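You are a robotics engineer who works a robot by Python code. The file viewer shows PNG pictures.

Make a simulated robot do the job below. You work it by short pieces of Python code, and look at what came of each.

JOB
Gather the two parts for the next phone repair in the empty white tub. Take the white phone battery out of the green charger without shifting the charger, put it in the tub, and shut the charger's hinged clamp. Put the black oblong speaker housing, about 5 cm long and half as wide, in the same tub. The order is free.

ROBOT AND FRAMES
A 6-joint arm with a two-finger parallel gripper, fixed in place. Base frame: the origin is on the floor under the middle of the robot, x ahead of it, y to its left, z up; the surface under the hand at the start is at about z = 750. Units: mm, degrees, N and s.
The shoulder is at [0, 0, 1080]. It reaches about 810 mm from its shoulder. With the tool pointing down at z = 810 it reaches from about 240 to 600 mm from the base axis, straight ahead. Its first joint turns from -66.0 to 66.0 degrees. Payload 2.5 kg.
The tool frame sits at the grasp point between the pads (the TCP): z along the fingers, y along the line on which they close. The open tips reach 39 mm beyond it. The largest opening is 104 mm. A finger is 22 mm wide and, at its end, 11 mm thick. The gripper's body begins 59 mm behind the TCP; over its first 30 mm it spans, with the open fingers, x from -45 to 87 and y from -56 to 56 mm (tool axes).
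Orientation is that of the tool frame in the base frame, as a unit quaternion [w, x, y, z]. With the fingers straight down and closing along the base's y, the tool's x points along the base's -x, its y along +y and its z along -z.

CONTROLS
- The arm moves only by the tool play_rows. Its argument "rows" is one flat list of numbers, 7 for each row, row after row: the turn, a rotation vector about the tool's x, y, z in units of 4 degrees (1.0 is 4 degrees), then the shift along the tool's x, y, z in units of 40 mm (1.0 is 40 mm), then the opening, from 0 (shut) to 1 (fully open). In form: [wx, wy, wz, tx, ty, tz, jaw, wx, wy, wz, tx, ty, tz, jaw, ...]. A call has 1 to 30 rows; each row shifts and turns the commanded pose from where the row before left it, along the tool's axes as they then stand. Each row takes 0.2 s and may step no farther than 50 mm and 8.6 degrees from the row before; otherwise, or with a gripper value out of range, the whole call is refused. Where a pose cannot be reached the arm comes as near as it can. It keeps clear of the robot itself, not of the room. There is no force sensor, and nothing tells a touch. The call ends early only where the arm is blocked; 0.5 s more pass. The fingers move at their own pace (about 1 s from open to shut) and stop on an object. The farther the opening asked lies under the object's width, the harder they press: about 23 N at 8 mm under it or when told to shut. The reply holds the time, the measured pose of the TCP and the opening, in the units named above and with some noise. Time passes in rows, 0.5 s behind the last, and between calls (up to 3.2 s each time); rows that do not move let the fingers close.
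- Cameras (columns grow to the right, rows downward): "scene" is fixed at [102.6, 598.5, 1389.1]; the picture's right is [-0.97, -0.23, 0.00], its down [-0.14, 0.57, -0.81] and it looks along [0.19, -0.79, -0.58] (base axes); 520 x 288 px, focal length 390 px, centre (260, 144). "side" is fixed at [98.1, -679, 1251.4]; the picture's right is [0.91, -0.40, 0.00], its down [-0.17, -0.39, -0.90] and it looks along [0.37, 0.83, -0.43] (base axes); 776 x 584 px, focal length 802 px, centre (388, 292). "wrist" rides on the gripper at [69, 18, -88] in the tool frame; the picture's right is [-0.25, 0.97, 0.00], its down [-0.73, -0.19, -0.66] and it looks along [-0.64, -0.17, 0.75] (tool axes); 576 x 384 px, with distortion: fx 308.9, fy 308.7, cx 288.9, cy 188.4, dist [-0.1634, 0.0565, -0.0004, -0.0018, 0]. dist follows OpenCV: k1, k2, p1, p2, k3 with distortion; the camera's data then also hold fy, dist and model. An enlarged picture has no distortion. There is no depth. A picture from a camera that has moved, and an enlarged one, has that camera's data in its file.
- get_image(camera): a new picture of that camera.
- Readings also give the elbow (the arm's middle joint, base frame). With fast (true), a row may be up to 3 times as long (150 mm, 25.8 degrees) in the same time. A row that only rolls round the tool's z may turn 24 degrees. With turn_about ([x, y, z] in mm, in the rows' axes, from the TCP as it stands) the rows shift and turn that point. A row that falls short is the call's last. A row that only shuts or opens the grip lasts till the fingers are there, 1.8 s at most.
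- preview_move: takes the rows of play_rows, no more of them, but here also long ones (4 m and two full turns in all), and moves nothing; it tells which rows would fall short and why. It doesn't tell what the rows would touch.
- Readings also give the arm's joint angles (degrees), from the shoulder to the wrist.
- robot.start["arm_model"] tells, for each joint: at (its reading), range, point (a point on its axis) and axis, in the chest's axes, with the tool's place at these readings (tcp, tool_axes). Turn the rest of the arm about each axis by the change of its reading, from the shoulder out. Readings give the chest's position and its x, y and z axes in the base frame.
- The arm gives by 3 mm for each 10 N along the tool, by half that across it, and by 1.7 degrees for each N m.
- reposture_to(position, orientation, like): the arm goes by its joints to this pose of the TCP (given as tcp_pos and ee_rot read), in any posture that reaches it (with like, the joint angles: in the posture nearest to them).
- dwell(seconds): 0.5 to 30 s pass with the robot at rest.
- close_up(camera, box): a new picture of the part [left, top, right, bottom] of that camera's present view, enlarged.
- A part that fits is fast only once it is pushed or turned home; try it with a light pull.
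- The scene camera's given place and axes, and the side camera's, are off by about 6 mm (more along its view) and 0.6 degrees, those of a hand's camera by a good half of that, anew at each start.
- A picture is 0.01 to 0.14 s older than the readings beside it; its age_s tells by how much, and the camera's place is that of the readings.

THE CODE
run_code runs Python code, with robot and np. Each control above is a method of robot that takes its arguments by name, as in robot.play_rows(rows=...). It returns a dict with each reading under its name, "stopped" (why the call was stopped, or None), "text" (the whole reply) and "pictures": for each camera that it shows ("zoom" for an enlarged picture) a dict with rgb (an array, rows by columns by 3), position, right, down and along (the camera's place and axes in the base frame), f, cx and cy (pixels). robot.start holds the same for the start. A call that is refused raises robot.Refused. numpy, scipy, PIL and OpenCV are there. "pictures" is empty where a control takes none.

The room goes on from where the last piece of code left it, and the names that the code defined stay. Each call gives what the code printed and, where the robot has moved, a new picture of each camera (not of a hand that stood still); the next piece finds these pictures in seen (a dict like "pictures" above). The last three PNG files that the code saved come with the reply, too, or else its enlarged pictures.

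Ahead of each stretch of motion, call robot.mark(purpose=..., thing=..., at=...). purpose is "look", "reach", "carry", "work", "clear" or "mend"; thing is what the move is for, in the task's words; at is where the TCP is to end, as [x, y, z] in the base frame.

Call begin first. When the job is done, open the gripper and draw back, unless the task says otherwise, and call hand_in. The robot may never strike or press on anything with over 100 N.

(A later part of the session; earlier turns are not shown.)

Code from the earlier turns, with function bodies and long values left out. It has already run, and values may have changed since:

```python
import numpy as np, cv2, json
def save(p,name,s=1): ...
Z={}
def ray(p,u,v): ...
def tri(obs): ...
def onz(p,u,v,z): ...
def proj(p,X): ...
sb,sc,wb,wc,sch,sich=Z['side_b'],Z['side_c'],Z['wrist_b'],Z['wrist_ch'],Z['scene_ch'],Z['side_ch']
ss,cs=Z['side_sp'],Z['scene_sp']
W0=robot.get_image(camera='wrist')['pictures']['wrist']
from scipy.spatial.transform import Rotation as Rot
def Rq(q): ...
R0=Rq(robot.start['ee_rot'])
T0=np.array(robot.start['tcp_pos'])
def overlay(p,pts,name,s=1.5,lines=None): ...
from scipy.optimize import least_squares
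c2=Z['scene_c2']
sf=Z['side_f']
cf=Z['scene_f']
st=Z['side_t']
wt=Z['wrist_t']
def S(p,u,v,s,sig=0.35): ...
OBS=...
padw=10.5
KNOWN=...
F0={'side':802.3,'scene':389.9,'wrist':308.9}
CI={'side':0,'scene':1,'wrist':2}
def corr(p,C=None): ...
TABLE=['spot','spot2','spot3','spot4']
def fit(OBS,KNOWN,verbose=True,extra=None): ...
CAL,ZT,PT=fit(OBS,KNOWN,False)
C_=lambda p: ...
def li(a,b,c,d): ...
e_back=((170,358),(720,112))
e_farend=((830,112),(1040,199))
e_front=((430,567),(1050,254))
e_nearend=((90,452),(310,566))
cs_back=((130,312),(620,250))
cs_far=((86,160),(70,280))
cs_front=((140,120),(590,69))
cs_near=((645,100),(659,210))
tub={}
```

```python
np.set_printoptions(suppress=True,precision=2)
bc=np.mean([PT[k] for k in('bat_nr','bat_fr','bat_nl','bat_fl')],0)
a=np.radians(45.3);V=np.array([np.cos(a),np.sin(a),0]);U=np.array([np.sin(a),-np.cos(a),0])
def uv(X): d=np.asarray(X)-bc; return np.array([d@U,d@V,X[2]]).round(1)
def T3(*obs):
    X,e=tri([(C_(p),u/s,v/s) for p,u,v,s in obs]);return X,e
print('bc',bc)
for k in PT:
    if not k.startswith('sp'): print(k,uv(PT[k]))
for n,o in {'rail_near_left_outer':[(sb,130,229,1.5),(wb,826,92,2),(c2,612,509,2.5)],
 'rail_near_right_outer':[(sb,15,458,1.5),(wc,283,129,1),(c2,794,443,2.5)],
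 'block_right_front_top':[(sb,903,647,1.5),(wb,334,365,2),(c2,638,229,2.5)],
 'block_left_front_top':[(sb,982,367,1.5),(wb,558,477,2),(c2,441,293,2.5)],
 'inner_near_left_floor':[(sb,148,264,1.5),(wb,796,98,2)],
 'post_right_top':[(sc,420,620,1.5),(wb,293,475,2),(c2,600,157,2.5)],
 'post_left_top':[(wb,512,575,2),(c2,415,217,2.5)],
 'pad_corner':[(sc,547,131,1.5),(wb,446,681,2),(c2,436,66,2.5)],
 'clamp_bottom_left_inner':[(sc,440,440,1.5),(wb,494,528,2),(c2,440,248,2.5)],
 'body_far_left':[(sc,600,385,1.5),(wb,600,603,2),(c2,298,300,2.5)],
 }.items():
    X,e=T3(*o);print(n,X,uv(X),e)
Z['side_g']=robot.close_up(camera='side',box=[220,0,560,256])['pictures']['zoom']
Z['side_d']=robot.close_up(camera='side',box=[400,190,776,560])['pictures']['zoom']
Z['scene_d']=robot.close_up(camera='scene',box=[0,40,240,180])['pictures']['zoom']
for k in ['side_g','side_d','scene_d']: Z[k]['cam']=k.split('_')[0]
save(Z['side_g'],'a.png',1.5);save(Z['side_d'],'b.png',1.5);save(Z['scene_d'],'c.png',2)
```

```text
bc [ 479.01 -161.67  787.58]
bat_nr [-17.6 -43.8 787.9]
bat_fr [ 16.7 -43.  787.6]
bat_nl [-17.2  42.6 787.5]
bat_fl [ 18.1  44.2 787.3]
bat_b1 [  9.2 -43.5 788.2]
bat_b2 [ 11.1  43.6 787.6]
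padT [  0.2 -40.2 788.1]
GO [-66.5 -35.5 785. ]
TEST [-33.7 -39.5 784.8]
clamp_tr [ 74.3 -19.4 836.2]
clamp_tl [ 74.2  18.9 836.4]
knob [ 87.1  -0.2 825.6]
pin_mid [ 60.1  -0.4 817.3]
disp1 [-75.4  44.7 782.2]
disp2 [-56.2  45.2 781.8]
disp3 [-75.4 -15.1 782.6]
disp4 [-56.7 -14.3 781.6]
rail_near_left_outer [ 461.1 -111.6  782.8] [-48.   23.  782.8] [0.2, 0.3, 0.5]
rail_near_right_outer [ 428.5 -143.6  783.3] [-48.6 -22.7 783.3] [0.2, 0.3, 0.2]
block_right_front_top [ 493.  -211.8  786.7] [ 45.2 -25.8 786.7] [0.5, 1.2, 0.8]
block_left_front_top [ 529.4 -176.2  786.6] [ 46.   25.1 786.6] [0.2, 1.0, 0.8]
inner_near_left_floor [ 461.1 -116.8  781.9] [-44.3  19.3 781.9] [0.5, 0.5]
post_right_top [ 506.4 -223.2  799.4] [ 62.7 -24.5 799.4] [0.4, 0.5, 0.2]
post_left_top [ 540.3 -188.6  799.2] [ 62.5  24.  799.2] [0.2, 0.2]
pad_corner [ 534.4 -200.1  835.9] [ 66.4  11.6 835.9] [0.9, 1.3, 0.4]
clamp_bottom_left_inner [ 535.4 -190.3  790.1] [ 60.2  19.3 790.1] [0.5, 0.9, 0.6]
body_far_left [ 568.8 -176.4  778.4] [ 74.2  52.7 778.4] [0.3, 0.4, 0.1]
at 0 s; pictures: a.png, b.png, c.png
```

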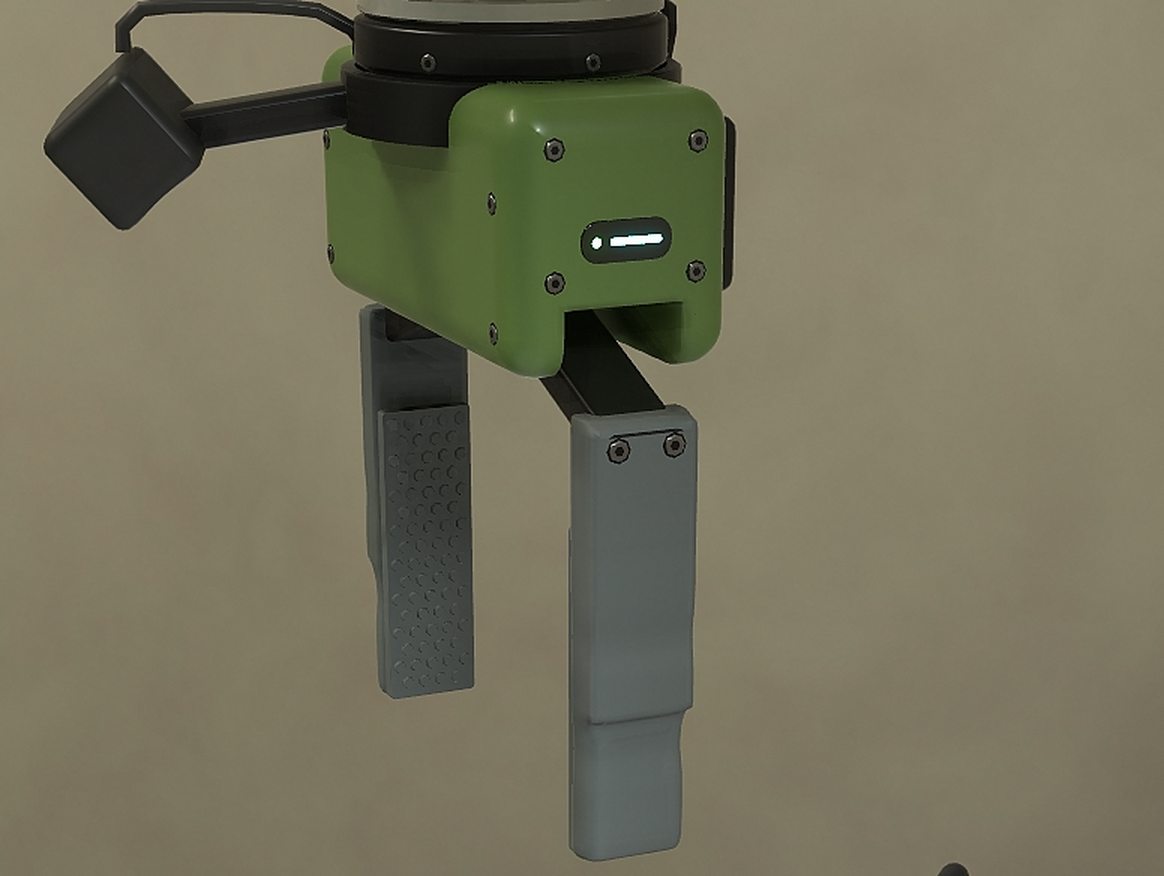

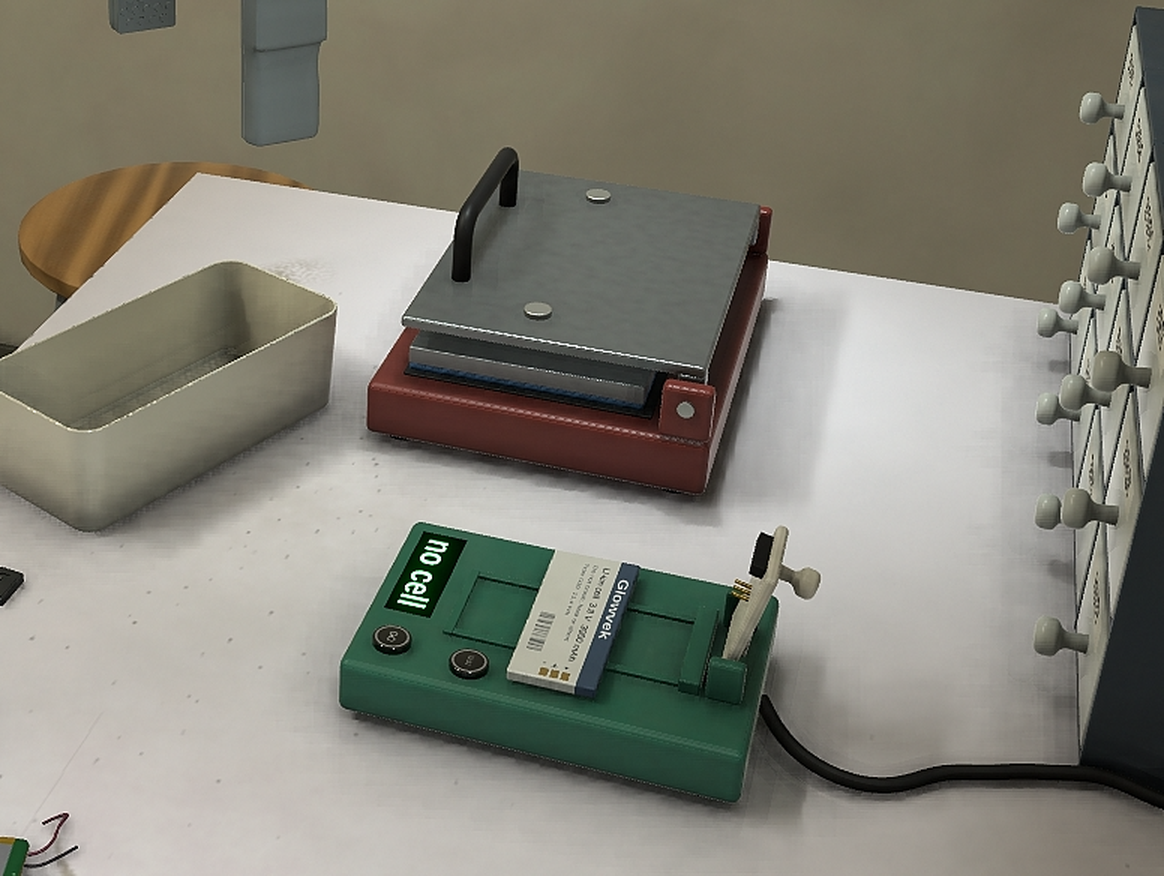

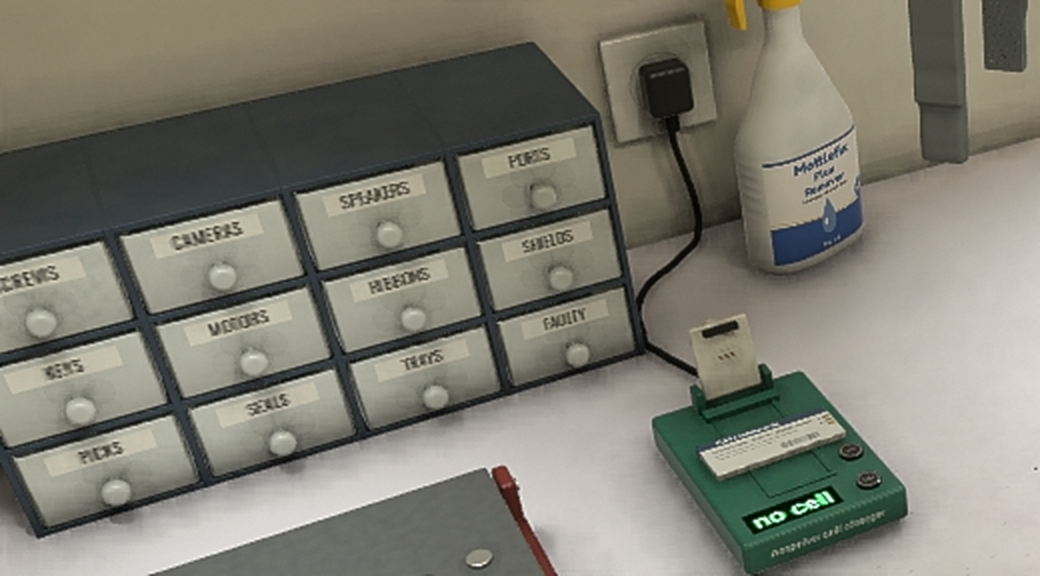

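```python
from scipy.spatial.transform import Slerp
from scipy.interpolate import CubicSpline
RD=np.diag([-1.,1,-1])
def Rz(d): return Rot.from_euler('z',d,degrees=True).as_matrix()
def down(yaw): return Rz(yaw)@RD
cmd={'p':T0.copy(),'R':R0.copy(),'j':1.0}
def torows(poses,c=None):
    c=c or cmd;p,R=c['p'],c['R'];rows=[]
    for q,Rn,j in poses:
        w=Rot.from_matrix(R.T@Rn).as_rotvec(degrees=True)/4;t=R.T@(np.asarray(q)-p)/40
        rows+=[*w,*t,j];p,R=np.asarray(q,float),Rn
    return [float(x) for x in rows]
def path(ctrl,Rend,jend,n,rs=(0,1),js=(0,1),ease=True):
    # bezier through control points, eased, by arc length
    Pn=np.array([cmd['p']]+[np.asarray(c,float) for c in ctrl]);t=np.linspace(0,1,400)
    B=np.repeat(Pn[None],400,0)
    while B.shape[1]>1: B=B[:,:-1]*(1-t)[:,None,None]+B[:,1:]*t[:,None,None]
    B=B[:,0];L=np.r_[0,np.cumsum(np.linalg.norm(np.diff(B,axis=0),axis=1))];L=L/L[-1] if L[-1]>1e-6 else t
    sl=Slerp([0,1],Rot.from_matrix([cmd['R'],Rend]));out=[]
    for i in range(1,n+1):
        x=i/n;s=(0.25*x+0.75*(3*x*x-2*x**3)) if ease else x
        f=lambda r:float(np.clip((x-r[0])/(r[1]-r[0]),0,1))
        fr=f(rs);fr=0.5*fr+0.5*(3*fr*fr-2*fr**3)
        out.append((np.array([np.interp(s,L,B[:,k]) for k in range(3)]),sl(fr).as_matrix(),cmd['j']+(jend-cmd['j'])*f(js)))
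    return out
def check(poses):
    r=np.array(torows(poses)).reshape(-1,7)
    print('rows',len(r),'max step',(np.linalg.norm(r[:,3:6],axis=1)*40).max().round(1),'max turn',(np.linalg.norm(r[:,:3],axis=1)*4).max().round(1))
    print(robot.preview_move(rows=torows(poses))['text'])
last=None
def play(poses):
    global last
    r=robot.play_rows(rows=torows(poses));last=r
    cmd.update(p=np.array(poses[-1][0],float),R=poses[-1][1],j=poses[-1][2])
    e=Rot.from_matrix(Rq(r['ee_rot'])@cmd['R'].T).as_rotvec(degrees=True)
    print('t',r['time_s'],'tcp',r['tcp_pos'],'err',(np.array(r['tcp_pos'])-cmd['p']).round(1),'roterr',e.round(2),'w',r['width'],'stopped',r['stopped'],r['joint angles'])
    return r
Rb=down(45.6)
hov=np.array([bc[0],bc[1],880])
ps=path([[450,-158,1040],hov],Rb,50/104,10,rs=(0,.9),js=(0,.7))
check(ps)
robot.mark(purpose='reach',thing='white phone battery',at=[float(bc[0]),float(bc[1]),828.])
r=play(ps)
```

```text
rows 10 max step 35.7 max turn 6.3
every row is in reach
t 2.5 tcp [478.7, -161.1, 879.0] err [-0.3  0.6 -1. ] roterr [ 0.03 -0.36  0.05] w 49.4 stopped None [18.7, 54.8, 0.0, 77.2, -14.5, 55.7, -79.4]
at 3 s; pictures: scene, wrist, side
```

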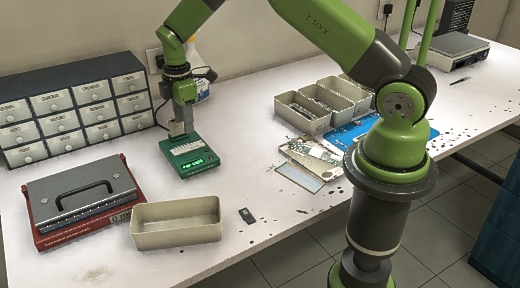

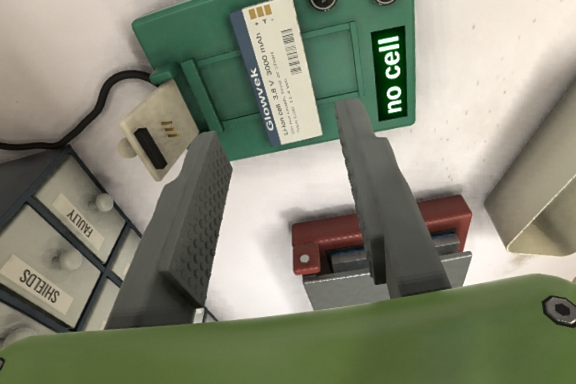

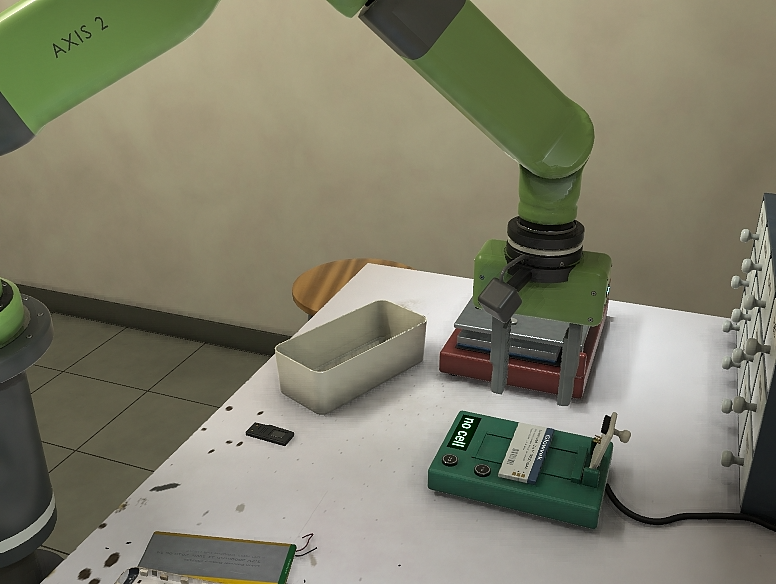

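```python
def zoom(cam,box,name):
    r=robot.close_up(camera=cam,box=box);p=r['pictures']['zoom'];p['cam']=cam;Z[name]=p
    return p
def pose_now(n=6):
    rs=[robot.get_image(camera='scene') for _ in range(n)]
    if 'tcp_pos' not in rs[0]: return np.array(last['tcp_pos']),Rq(last['ee_rot']),last['width']
    return np.mean([r['tcp_pos'] for r in rs],0),Rot.from_matrix([Rq(r['ee_rot']) for r in rs]).mean().as_matrix(),np.mean([r['width'] for r in rs])
T1,R1,w1=pose_now();print(T1,w1)
s1=zoom('side',[465,305,605,415],'s1');c1=zoom('scene',[140,90,227,150],'c1');w1a=zoom('wrist',[110,0,420,207],'w1a')
tips=[T1+R1@np.array([x,y,39]) for x in(-10.5,10.5) for y in(-w1/2,w1/2)]
overlay(C_(s1),tips,'a.png');overlay(C_(c1),tips,'b.png',2.5);overlay(C_(w1a),tips+[PT[k] for k in PT if not k.startswith('sp')],'c.png',2)
```

```text
[ 478.7 -161.1  879. ] 49.4
at 3 s; pictures: a.png, b.png, c.png
```

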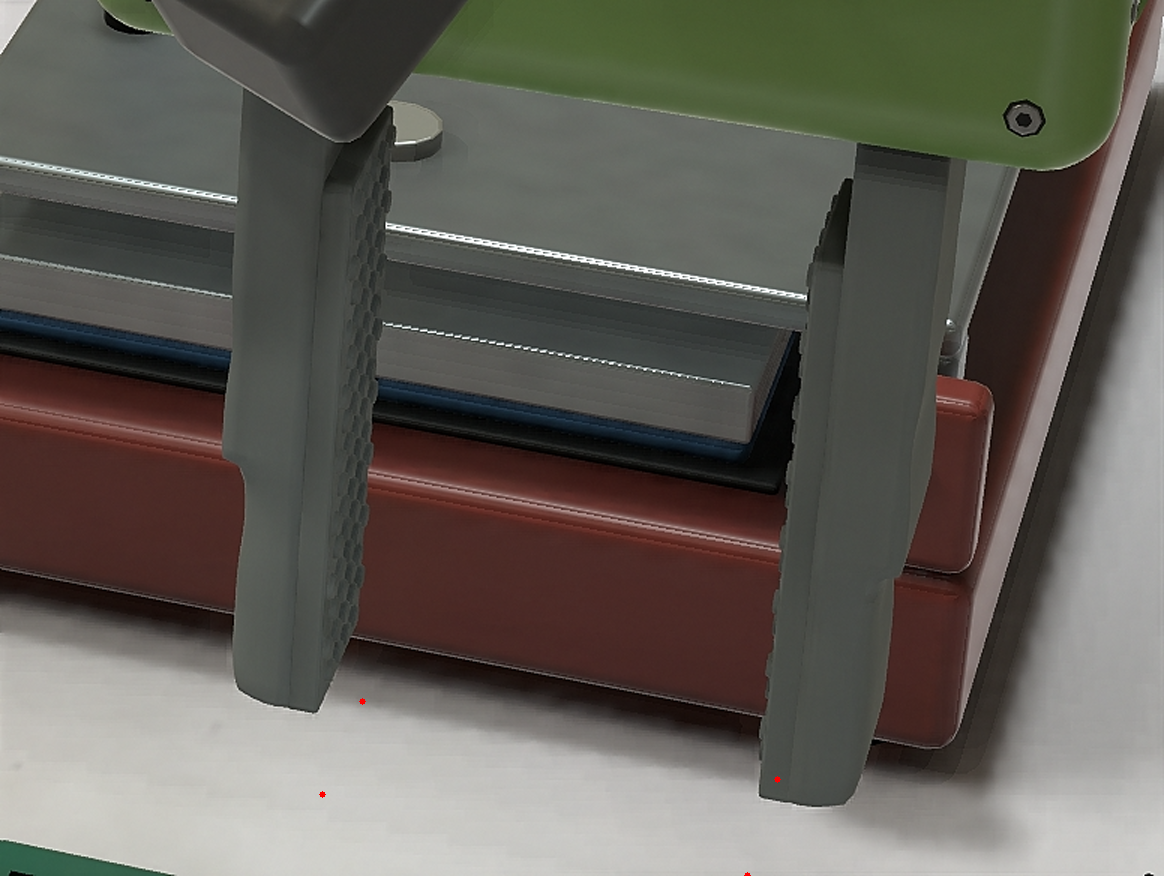

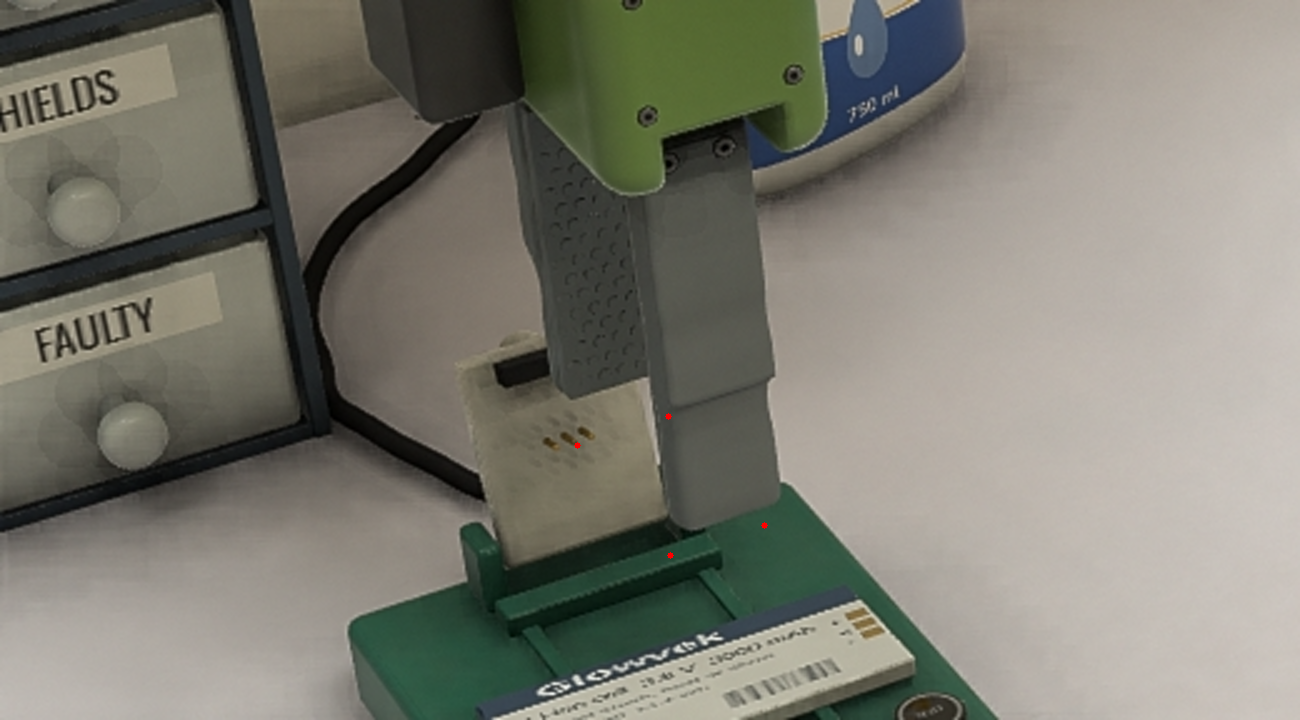

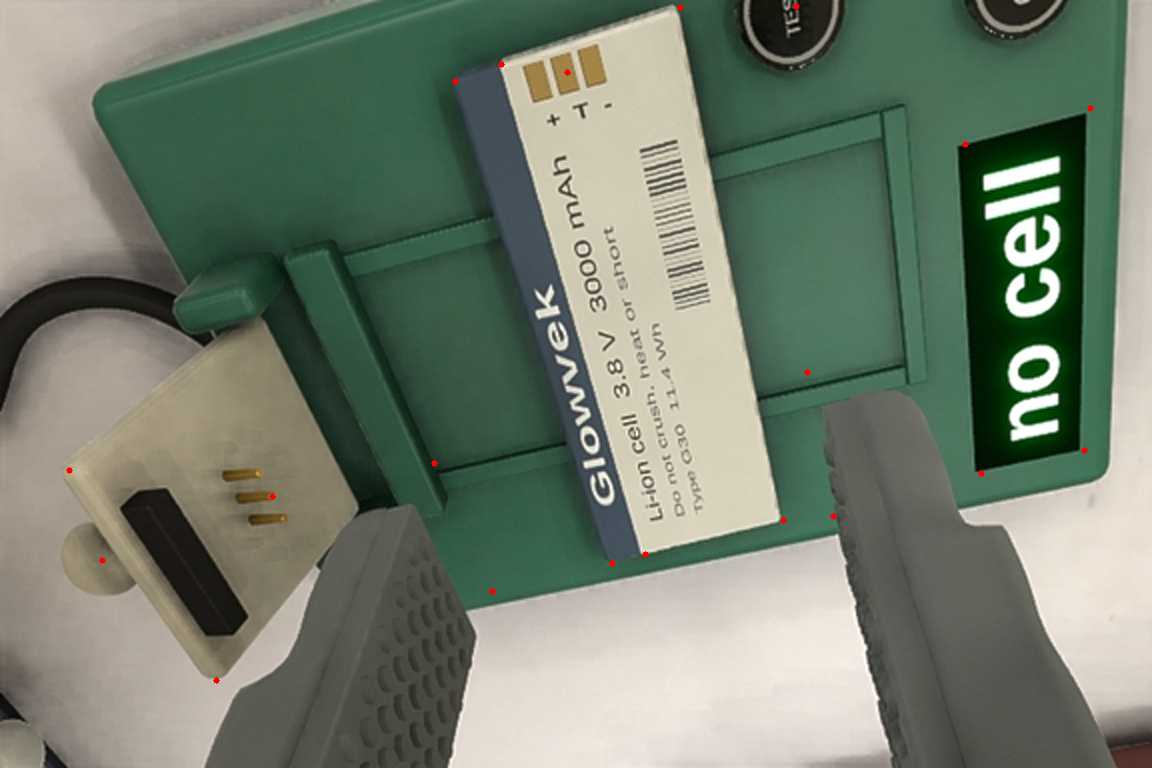

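```python
for n,(u,v,s) in {'bat_nr':(677,9,.8),'bat_fr':(454,83,.8),'bat_nl':(779,520,.6),'bat_fl':(608,561,.8),'bat_b1':(501,66,.5),'bat_b2':(641,554,.5),'padT':(565,73,.4),'disp1':(1079,451,.5),'disp2':(976,472,.5),'disp3':(1085,114,.5),'disp4':(958,146,.5),'clamp_tr':(70,467,2),'clamp_tl':(215,677,2),'knob':(98,559,2)}.items():
    OBS[n].append(S(w1a,u,v,2,s))
OBS['tipA']=[S(s1,318,713,1.5),S(w1a,823,405,2,1)]           # +y finger, tool +x corner
OBS['tipB']=[S(s1,759,796,1.5),S(w1a,414,504,2,1)]           # -y finger, tool +x corner
OBS['tipC']=[S(c1,570,399,2.5),S(w1a,476,637,2,1)]           # -y finger, tool -x corner
CAL,ZT,PT=fit(OBS,KNOWN,True)
for k in('tipA','tipB','tipC'): print(k,R1.T@(PT[k]-T1))
```

```text
bat_nr [ 436.3 -180.6  786.4] [[-0.1, 0.1], [-0.0, 0.0], [-0.1, -0.1], [0.0, 0.1]]
bat_fr [ 461.4 -204.2  786.1] [[-0.1, 0.0], [-0.1, -0.0], [-0.4, -0.1], [-0.1, 0.1]]
bat_nl [ 497.9 -119.2  785.9] [[-0.1, 0.1], [-0.0, 0.2], [-0.2, -0.1], [0.2, -0.1]]
bat_fl [ 524.1 -143.1  785.6] [[-0.1, 0.0], [-0.2, 0.1], [-0.1, 0.1], [0.2, 0.3]]
bat_b1 [ 455.7 -199.3  786.7] [[-0.0, -0.0], [0.0, -0.1], [-0.0, -0.0], [-0.3, 0.0]]
bat_b2 [ 518.7 -138.4  785.9] [[0.1, -0.0], [-0.0, -0.0], [0.1, 0.0], [0.2, -0.1]]
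padT [ 451.5 -190.6  786.6] [[0.1, -0.0], [-0.0, -0.1], [0.1, -0.0], [0.0, 0.1]]
GO [ 407.3 -140.1  783.5] [[0.0, -0.0], [0.0, 0.1], [0.1, 0.1]]
TEST [ 427.8 -166.1  783.3] [[-0.1, 0.0], [0.0, 0.2], [0.0, 0.0]]
clamp_tr [ 519.1 -228.1  834.8] [[0.0, 0.0], [-0.1, -0.3], [0.0, -0.1], [-0.1, 0.4]]
clamp_tl [ 546.2 -200.8  835.1] [[-0.0, -0.0], [-0.2, 0.2], [0.1, 0.3], [0.1, 0.1]]
knob [ 541.7 -223.7  824.5] [[0.1, -0.1], [-0.3, -0.1], [0.5, -0.1]]
pin_mid [ 522.5 -204.5  815.8] [[-0.1, 0.1], [0.0, 0.2]]
disp1 [457.8 -76.5 780.6] [[0.1, -0.0], [0.2, 0.0], [0.1, -0.1], [-0.0, -0.2]]
disp2 [471.8 -89.8 780.1] [[-0.0, -0.0], [-0.1, -0.0], [-0.2, 0.2], [0.1, 0.2]]
disp3 [ 415.6 -118.8  780.9] [[0.4, -0.2], [0.6, -0.3], [0.0, -0.2], [-0.2, -0.4]]
disp4 [ 429.4 -132.   780. ] [[-0.0, 0.1], [-0.2, 0.4], [-0.0, 0.2], [0.3, 0.0]]
sp_pin1 [256.4  22.  755.4] [[-0.0, 0.0], [-0.1, -0.0]]
sp_pin2 [263.9  29.1 755.5] [[0.0, -0.0], [0.0, 0.0]]
sp_mag [279.6   3.5 755.4] [[-0.1, 0.0], [-0.1, -0.1]]
spot [274.9  56.6 750.9] [[-0.0, -0.0], [0.0, -0.0]]
spot2 [245.6  79.7 751. ] [[0.0, 0.0], [-0.0, 0.0]]
spot3 [239.5  10.1 751. ] [[-0.0, 0.0], [-0.1, 0.0]]
tipA [ 453.3 -151.   850. ] [[-0.2, 0.0], [-0.5, 0.2]]
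tipB [ 490.2 -186.5  849.8] [[-0.1, 0.0], [-0.2, 0.2]]
tipC [ 505.1 -171.3  850.2] [[0.0, 0.0], [-0.0, 0.0]]
known side [0.2 0.1]
known side [-0.1  0. ]
known side [ 0.  -0.6]
known scene [ 0.2 -0.1]
known scene [ 0.1 -0.1]
known wrist [ 0.5 -0.3]
known wrist [ 0.5 -0.6]
known wrist [-0.5 -0.1]
known wrist [-0.2 -0.2]
C [[ 2.42 -4.25 -5.73 -0.29  0.31  0.24]
 [-0.37 -0.47 -1.95 -0.    0.11  0.4 ]
 [ 3.5  -2.    4.81 -0.02  0.15  0.01]] table 751.0 1.0 sd pt [0.4 0.4 0.9]
tipA [10.66 25.3  28.86]
tipB [ 10.26 -25.92  29.22]
tipC [-10.97 -25.89  28.96]
at 3 s; pictures: none, as the robot has not moved
```

```python
bc2=np.mean([PT[k] for k in('bat_nr','bat_fr','bat_nl','bat_fl')],0);print(bc2)
Rb=down(44.8)
tgt=np.array([bc2[0]+0.1,bc2[1]-0.3,811.3])
ps=path([[tgt[0],tgt[1],850],tgt],Rb,43.5/104,6,rs=(0,.5),js=(0,.4))
check(ps)
robot.mark(purpose='reach',thing='white phone battery',at=[float(x) for x in tgt])
r=play(ps)
T2,R2,w2=np.array(r['tcp_pos']),Rq(r['ee_rot']),r['width']
s2=zoom('side',[465,390,595,488],'s2');w2a=zoom('wrist',[150,50,420,230],'w2a')
tips=[T2+R2@np.array([x,y,39-(104-w2)*0.183]) for x in(-10.5,10.5) for y in(-w2/2-.9,w2/2+.9)]
overlay(C_(s2),tips,'a.png');overlay(C_(w2a),tips+[PT[k] for k in PT if k.startswith('bat')],'c.png',2)
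```

```text
[ 479.88 -161.78  786.01]
rows 6 max step 15.3 max turn 0.3
every row is in reach
t 4.2 tcp [479.6, -161.6, 809.9] err [-0.4  0.5 -1.4] roterr [ 0.13 -0.32  0.23] w 43.0 stopped None [18.7, 63.5, 0.0, 75.2, -12.2, 47.8, -76.4]
at 4 s; pictures: scene, wrist, side, a.png, c.png
```

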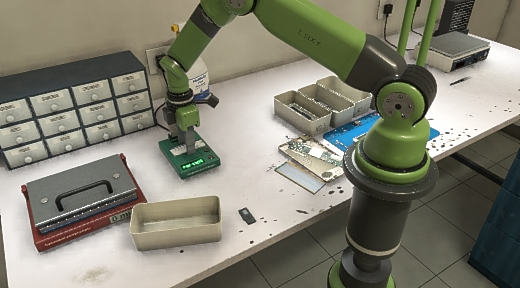

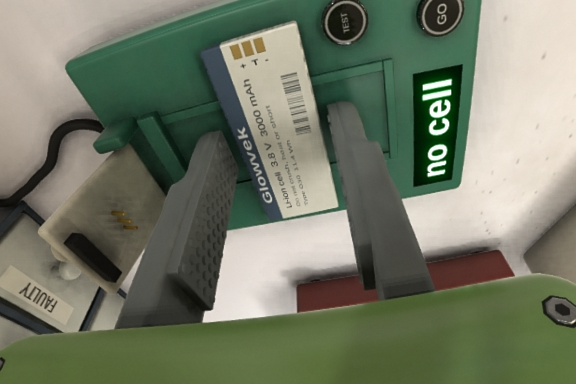

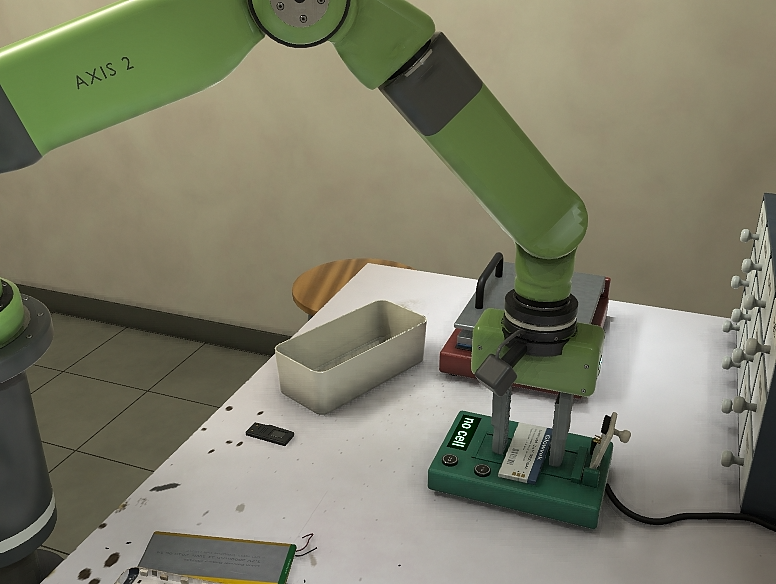

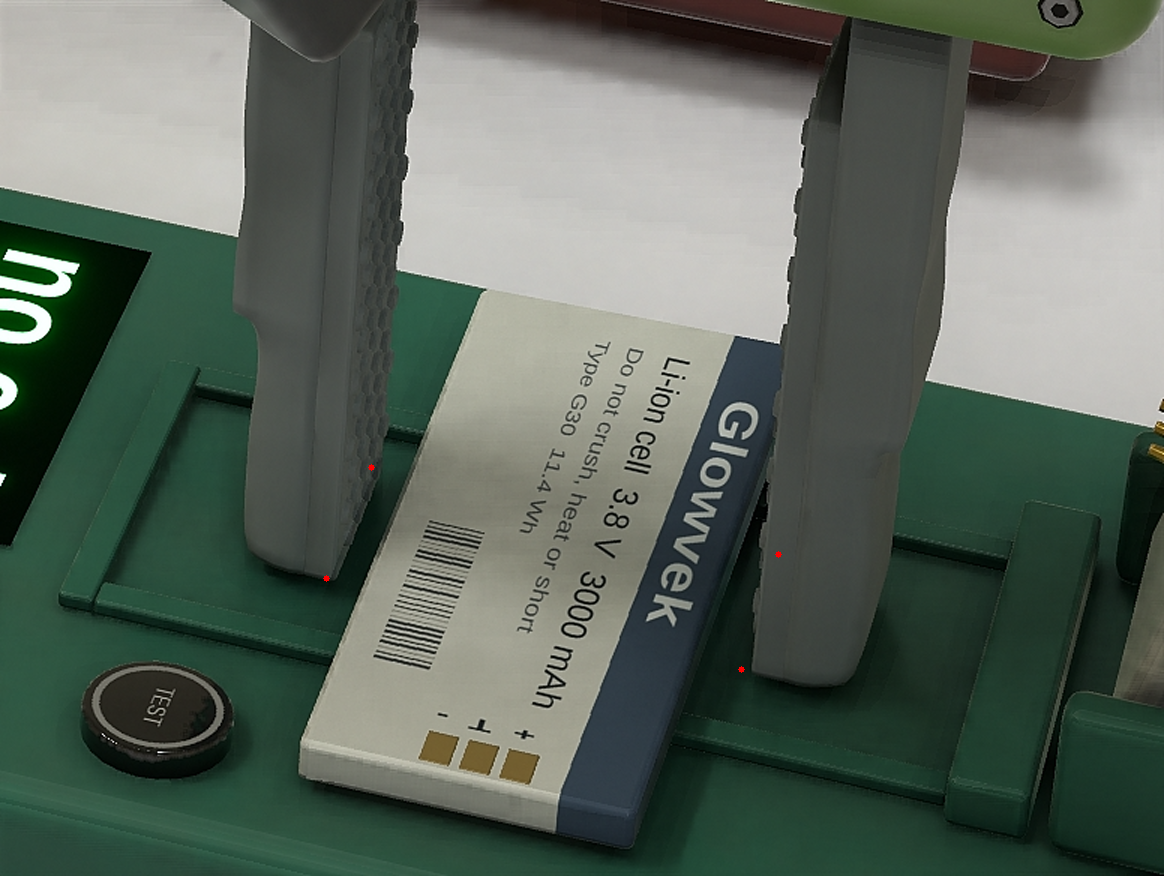

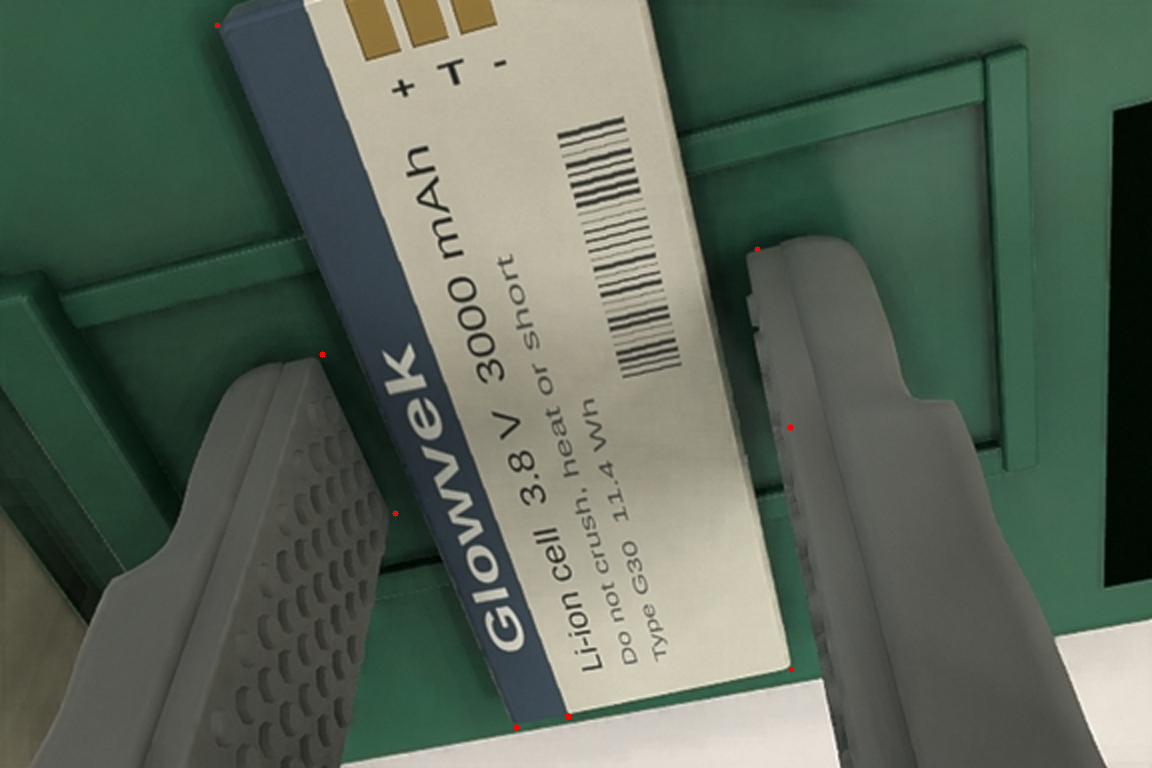

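```python
A,eA=T3((s2,333,579,1.5),(w2a,748,252,2));B,eB=T3((s2,753,674,1.5),(w2a,317,359,2))
off=((A+B)/2-bc2)@U;print(A,eA,B,eB,'offset along U',off)
g=cmd['p']-U*off*0.7
robot.mark(purpose='reach',thing='white phone battery',at=[float(g[0]),float(g[1]),807.7])
ps=[(g+[0,0,-1.2],Rb,28.5/104),(g+[0,0,-2.2],Rb,28.5/104),(g+[0,0,-2.2],Rb,28.5/104)]
r=play(ps)
s3=zoom('side',[465,390,595,488],'s3');w3a=zoom('wrist',[150,50,420,230],'w3a')
save(s3,'a.png',1.5);save(w3a,'c.png',2)
```

```text
[ 457.1 -153.7  782. ] [0.1, 0.1] [ 489.7 -184.9  780.9] [0.0, 0.0] offset along U 0.6795167957244713
t 4.9 tcp [480.6, -161.3, 809.5] err [1.  0.4 0.4] roterr [ 0.17 -0.42  0.02] w 35.5 stopped None [18.6, 63.4, 0.0, 75.5, -12.2, 47.5, -76.1]
at 5 s; pictures: scene, wrist, side, a.png, c.png
```

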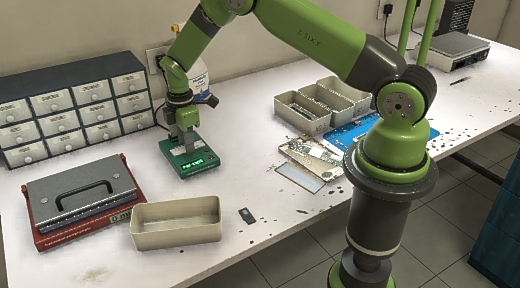

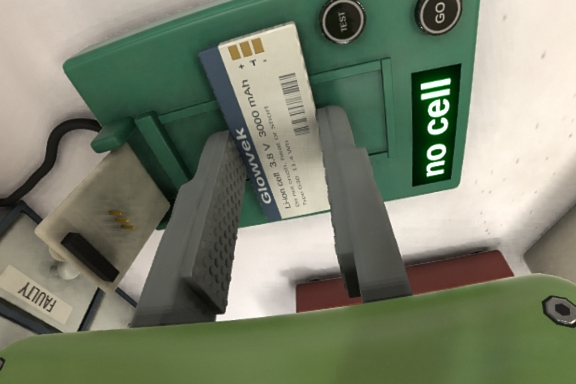

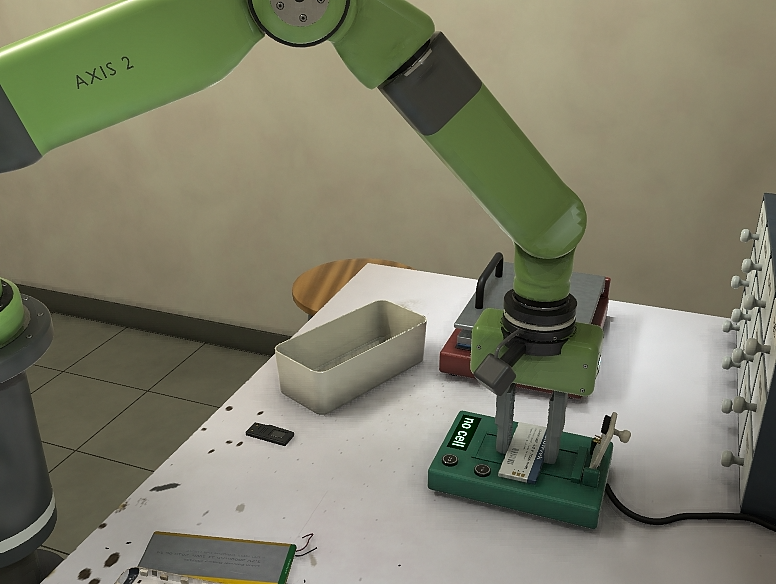

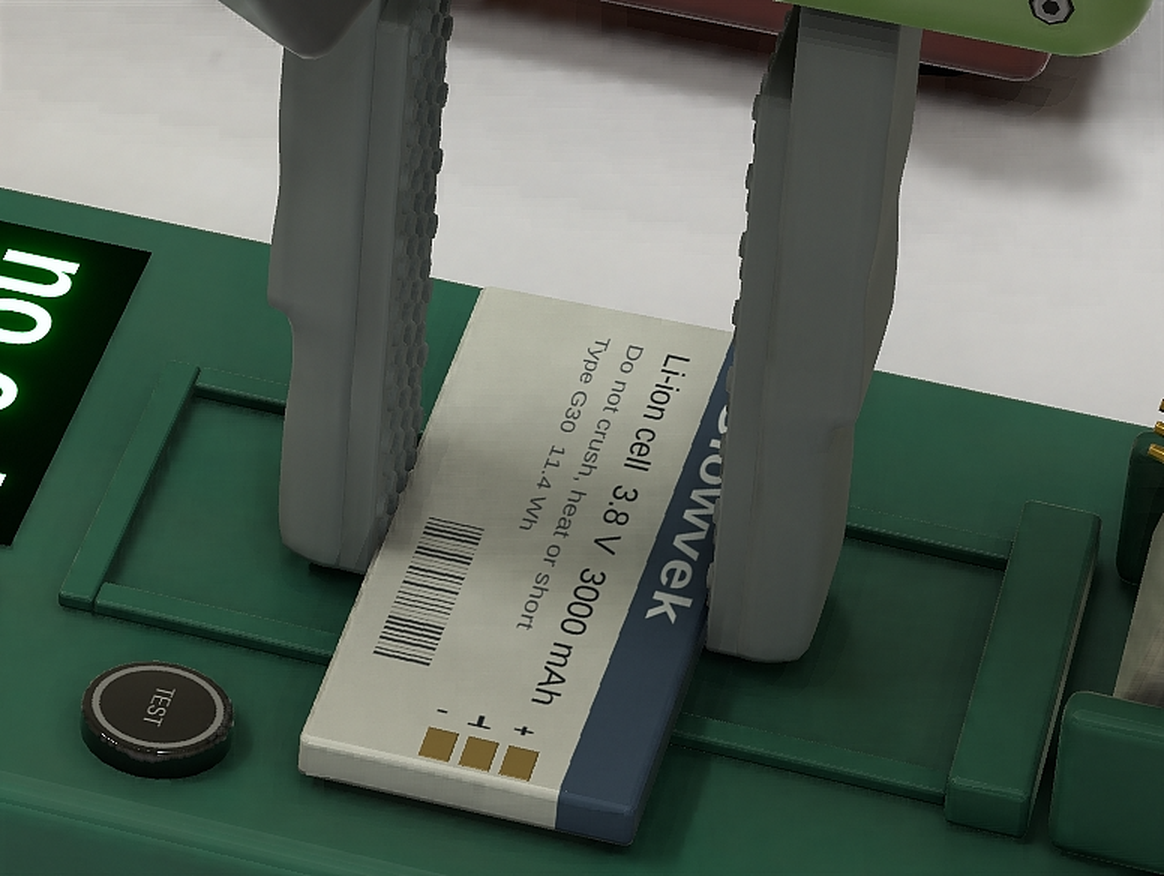

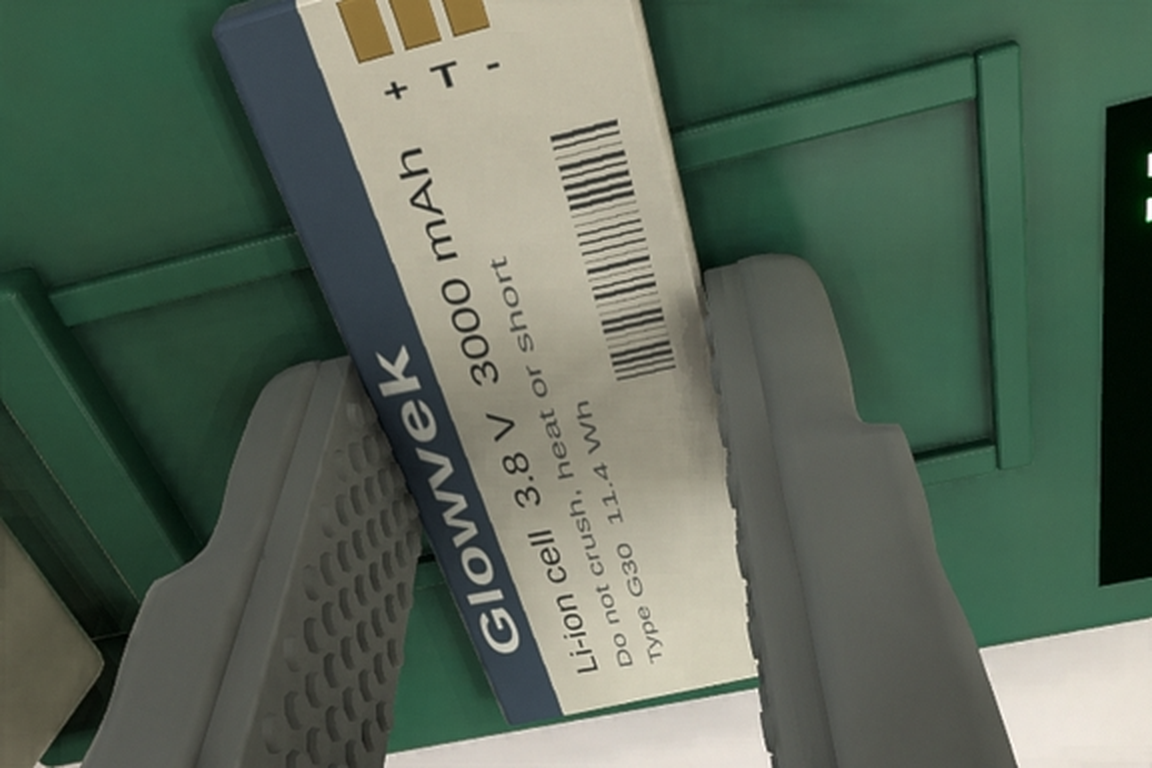

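```python
print(T3((s3,362,572,1.5),(w3a,705,272,2)),T3((s3,707,650,1.5),(w3a,349,355,2)))
print('bat',T3((s3,559,792,1.5),(w3a,298,8,2)),T3((s3,374,653,1.5),(w3a,617,120,2)),T3((s2,374,659,1.5),(w2a,624,117,2)))
for n,(a,b),(c,d) in [('back_far',(e_back,e_farend),(cs_back,cs_far)),('front_far',(e_front,e_farend),(cs_front,cs_far)),('front_near',(e_front,e_nearend),(cs_front,cs_near)),('back_near',(e_back,e_nearend),(cs_back,cs_near))]:
    u=li(*a,*b)/1.5;v=li(*c,*d)/2
    tub[n],e=tri([(C_(st),*u),(C_(cs),*v)]);print(n,tub[n],e)
tc=np.mean(list(tub.values()),0);d=(tub['back_far']+tub['front_far']-tub['back_near']-tub['front_near'])/2
ta=np.degrees(np.arctan2(d[1],d[0]));print(tc,ta,np.linalg.norm(d),np.linalg.norm(tub['back_far']-tub['front_far']))
TA=np.array([np.cos(np.radians(ta)),np.sin(np.radians(ta)),0]);TB=np.array([-TA[1],TA[0],0])
# bottom outline of the tub
for p,u,v,s in [(st,700,700,1.5),(st,230,790,1.5),(cs,400,393,2)]:
    X=onz(C_(p),u/s,v/s,ZT);print(X,(X-tc)@TA,(X-tc)@TB)
# press handle
sd,cd=Z['side_d'],Z['scene_d']
S0=dict(robot.start['pictures']['scene'],cam='scene');SI0=dict(robot.start['pictures']['side'],cam='side')
print('press handle',T3((sd,463,215,1.5),(S0,109,182,1)),T3((sd,510,155,1.5),(S0,57,197,1)))
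print('press corner',T3((sd,405,318,1.5),(S0,136,189,1)))
for n,o in {'ports':[(sd,1107,371,1.5),(cd,543,196,2)],'shields':[(sd,1075,508,1.5),(cd,560,277,2)],'faulty':[(sd,1047,636,1.5),(cd,577,355,2)],'corner':[(sd,1080,762,1.5),(cd,645,352,2)]}.items():
    X,e=T3(*o);print(n,X,uv(X),e)
```

```text
(array([ 459.9, -154.7,  782.7]), [0.1, 0.1]) (array([ 486.4, -180.6,  781.9]), [0.3, 0.3])
bat (array([ 456.5, -197.3,  785.2]), [0.4, 0.4]) (array([ 451.1, -170.3,  785.6]), [0.4, 0.4]) (array([ 450.9, -171.5,  785.8]), [0.1, 0.1])
back_far [469. 162. 807.] [0.1, 0.1]
front_far [501.5  84.5 807. ] [0.3, 0.3]
front_near [333.9  16.3 808. ] [0.0, 0.0]
back_near [300.7  93.5 808.6] [0.4, 0.4]
[401.28  89.08 807.65] 22.14466956112358 181.33012711626273 84.03868156985806
[404.7  48.6 751. ] -12.08455456191265 -38.78040473022627
[320.5  55.7 751. ] -87.39722421808071 -0.4652407704974596
[384.  123.2 751. ] -3.1374109178548393 38.11952128152355
press handle (array([556.7,  71.3, 850.8]), [2.8, 2.8]) (array([629. , 137.7, 849.4]), [2.0, 2.0])
press corner (array([513.1,  46.2, 815.4]), [0.2, 0.2])
ports [ 657.9 -240.8  899.3] [182.8  69.6 899.3] [0.1, 0.1]
shields [ 657.9 -240.5  837.5] [182.6  69.8 837.5] [0.5, 0.5]
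faulty [ 658.2 -240.4  774.6] [182.7  70.1 774.6] [0.2, 0.2]
corner [ 633.1 -286.4  752.7] [197.3  19.7 752.7] [1.2, 1.2]
at 5 s; pictures: none, as the robot has not moved
```

```python
def chain(*segs):
    # each seg is a function of the current cmd giving poses
    keep=dict(cmd);out=[]
    for s in segs:
        ps=s();out+=ps;cmd.update(p=np.array(ps[-1][0],float),R=ps[-1][1],j=ps[-1][2])
    cmd.update(keep);return out
def bez(ctrl,Rend,jend,steps,rs=(0,1),jat=0):
    # bezier with given relative step lengths; jaw switches at row jat
    Pn=np.array([cmd['p']]+[np.asarray(c,float) for c in ctrl]);t=np.linspace(0,1,600)
    B=np.repeat(Pn[None],600,0)
    while B.shape[1]>1: B=B[:,:-1]*(1-t)[:,None,None]+B[:,1:]*t[:,None,None]
    B=B[:,0];L=np.r_[0,np.cumsum(np.linalg.norm(np.diff(B,axis=0),axis=1))];L/=L[-1]
    ss_=np.cumsum(steps)/np.sum(steps);n=len(steps);sl=Slerp([0,1],Rot.from_matrix([cmd['R'],Rend]));out=[]
    for i,s in enumerate(ss_):
        fr=float(np.clip(((i+1)/n-rs[0])/(rs[1]-rs[0]),0,1));fr=0.6*fr+0.4*(3*fr*fr-2*fr**3)
        out.append((np.array([np.interp(s,L,B[:,k]) for k in range(3)]),sl(fr).as_matrix(),jend if i>=jat else cmd['j']))
    return out
pb=tc+TA*30;Rt=down(ta);j=cmd['j'];p0=cmd['p'].copy()
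ps=chain(lambda:[(p0+[0,0,4],Rb,j),(p0+[0,0,15],Rb,j)],
         lambda:bez([[p0[0],p0[1],905],[pb[0],pb[1]-10,915],[pb[0],pb[1],858]],Rt,j,[18,26,33,38,40,40,38,32,25,17,8],rs=(.1,.9)))
check(ps);print(np.array([p[0] for p in ps]).round(0))
robot.mark(purpose='carry',thing='white phone battery',at=[float(pb[0]),float(pb[1]),782.])
r=play(ps)
```

```text
rows 13 max step 39.1 max turn 3.1
every row is in reach
[[ 480. -162.  813.]
 [ 480. -162.  824.]
 [ 479. -158.  841.]
 [ 476. -141.  860.]
 [ 470. -114.  875.]
 [ 463.  -79.  886.]
 [ 456.  -41.  892.]
 [ 448.   -3.  894.]
 [ 441.   34.  892.]
 [ 435.   64.  886.]
 [ 431.   86.  877.]
 [ 429.   98.  865.]
 [ 429.  100.  858.]]
t 7.9 tcp [429.1, 102.0, 858.7] err [0.  1.6 0.7] roterr [ 0.38 -0.16 -0.24] w 35.5 stopped None [-13.3, 49.0, 0.0, 97.3, -9.7, 38.9, -19.1]
at 8 s; pictures: scene, wrist, side
```

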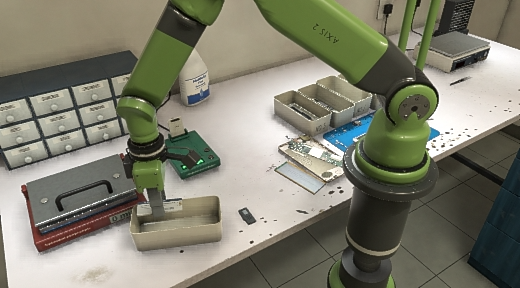

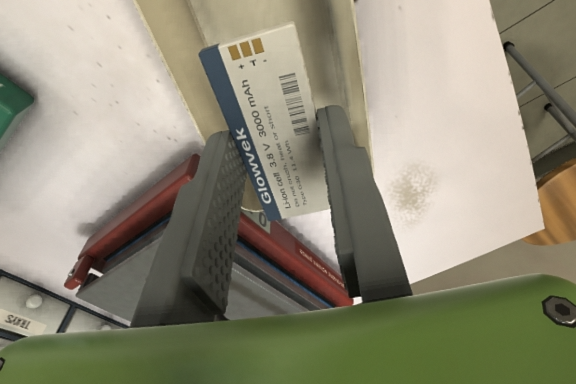

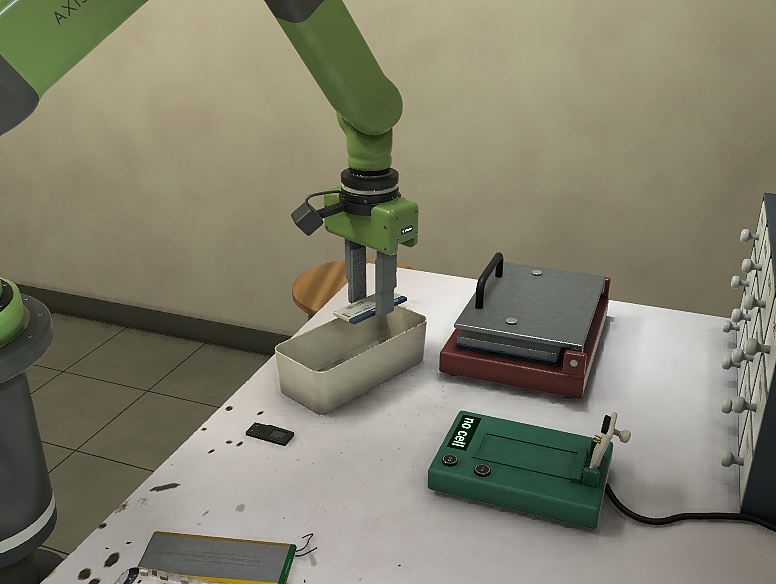

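```python
W4=dict(seen['wrist'],cam='wrist')
w4a=zoom('wrist',[110,0,430,240],'w4a');s4=zoom('side',[265,270,440,402],'s4');c4=zoom('scene',[120,185,230,255],'c4')
def seg(a,b,n=20): return [np.array(a)+(np.array(b)-np.array(a))*t for t in np.linspace(0,1,n)]
rim=[seg(tub[a],tub[b]) for a,b in[('back_far','front_far'),('front_far','front_near'),('front_near','back_near'),('back_near','back_far')]]
def rect(hl,hw,z):
    c=[np.r_[(tc+TA*a*hl+TB*b*hw)[:2],z] for a,b in[(1,1),(1,-1),(-1,-1),(-1,1),(1,1)]]
    return [seg(c[i],c[i+1]) for i in range(4)]
overlay(C_(w4a),[],'a.png',2,rim+rect(84,35,753));overlay(C_(s4),[],'b.png',1.5,rim+rect(84,35,753));overlay(C_(c4),[],'c.png',2.2,rim+rect(84,35,753))
T4=np.array(r['tcp_pos']);print((T4-tc)@TA,(T4-tc)@TB)
```

```text
30.644523300987153 1.4830514675003217
at 8 s; pictures: a.png, b.png, c.png
```

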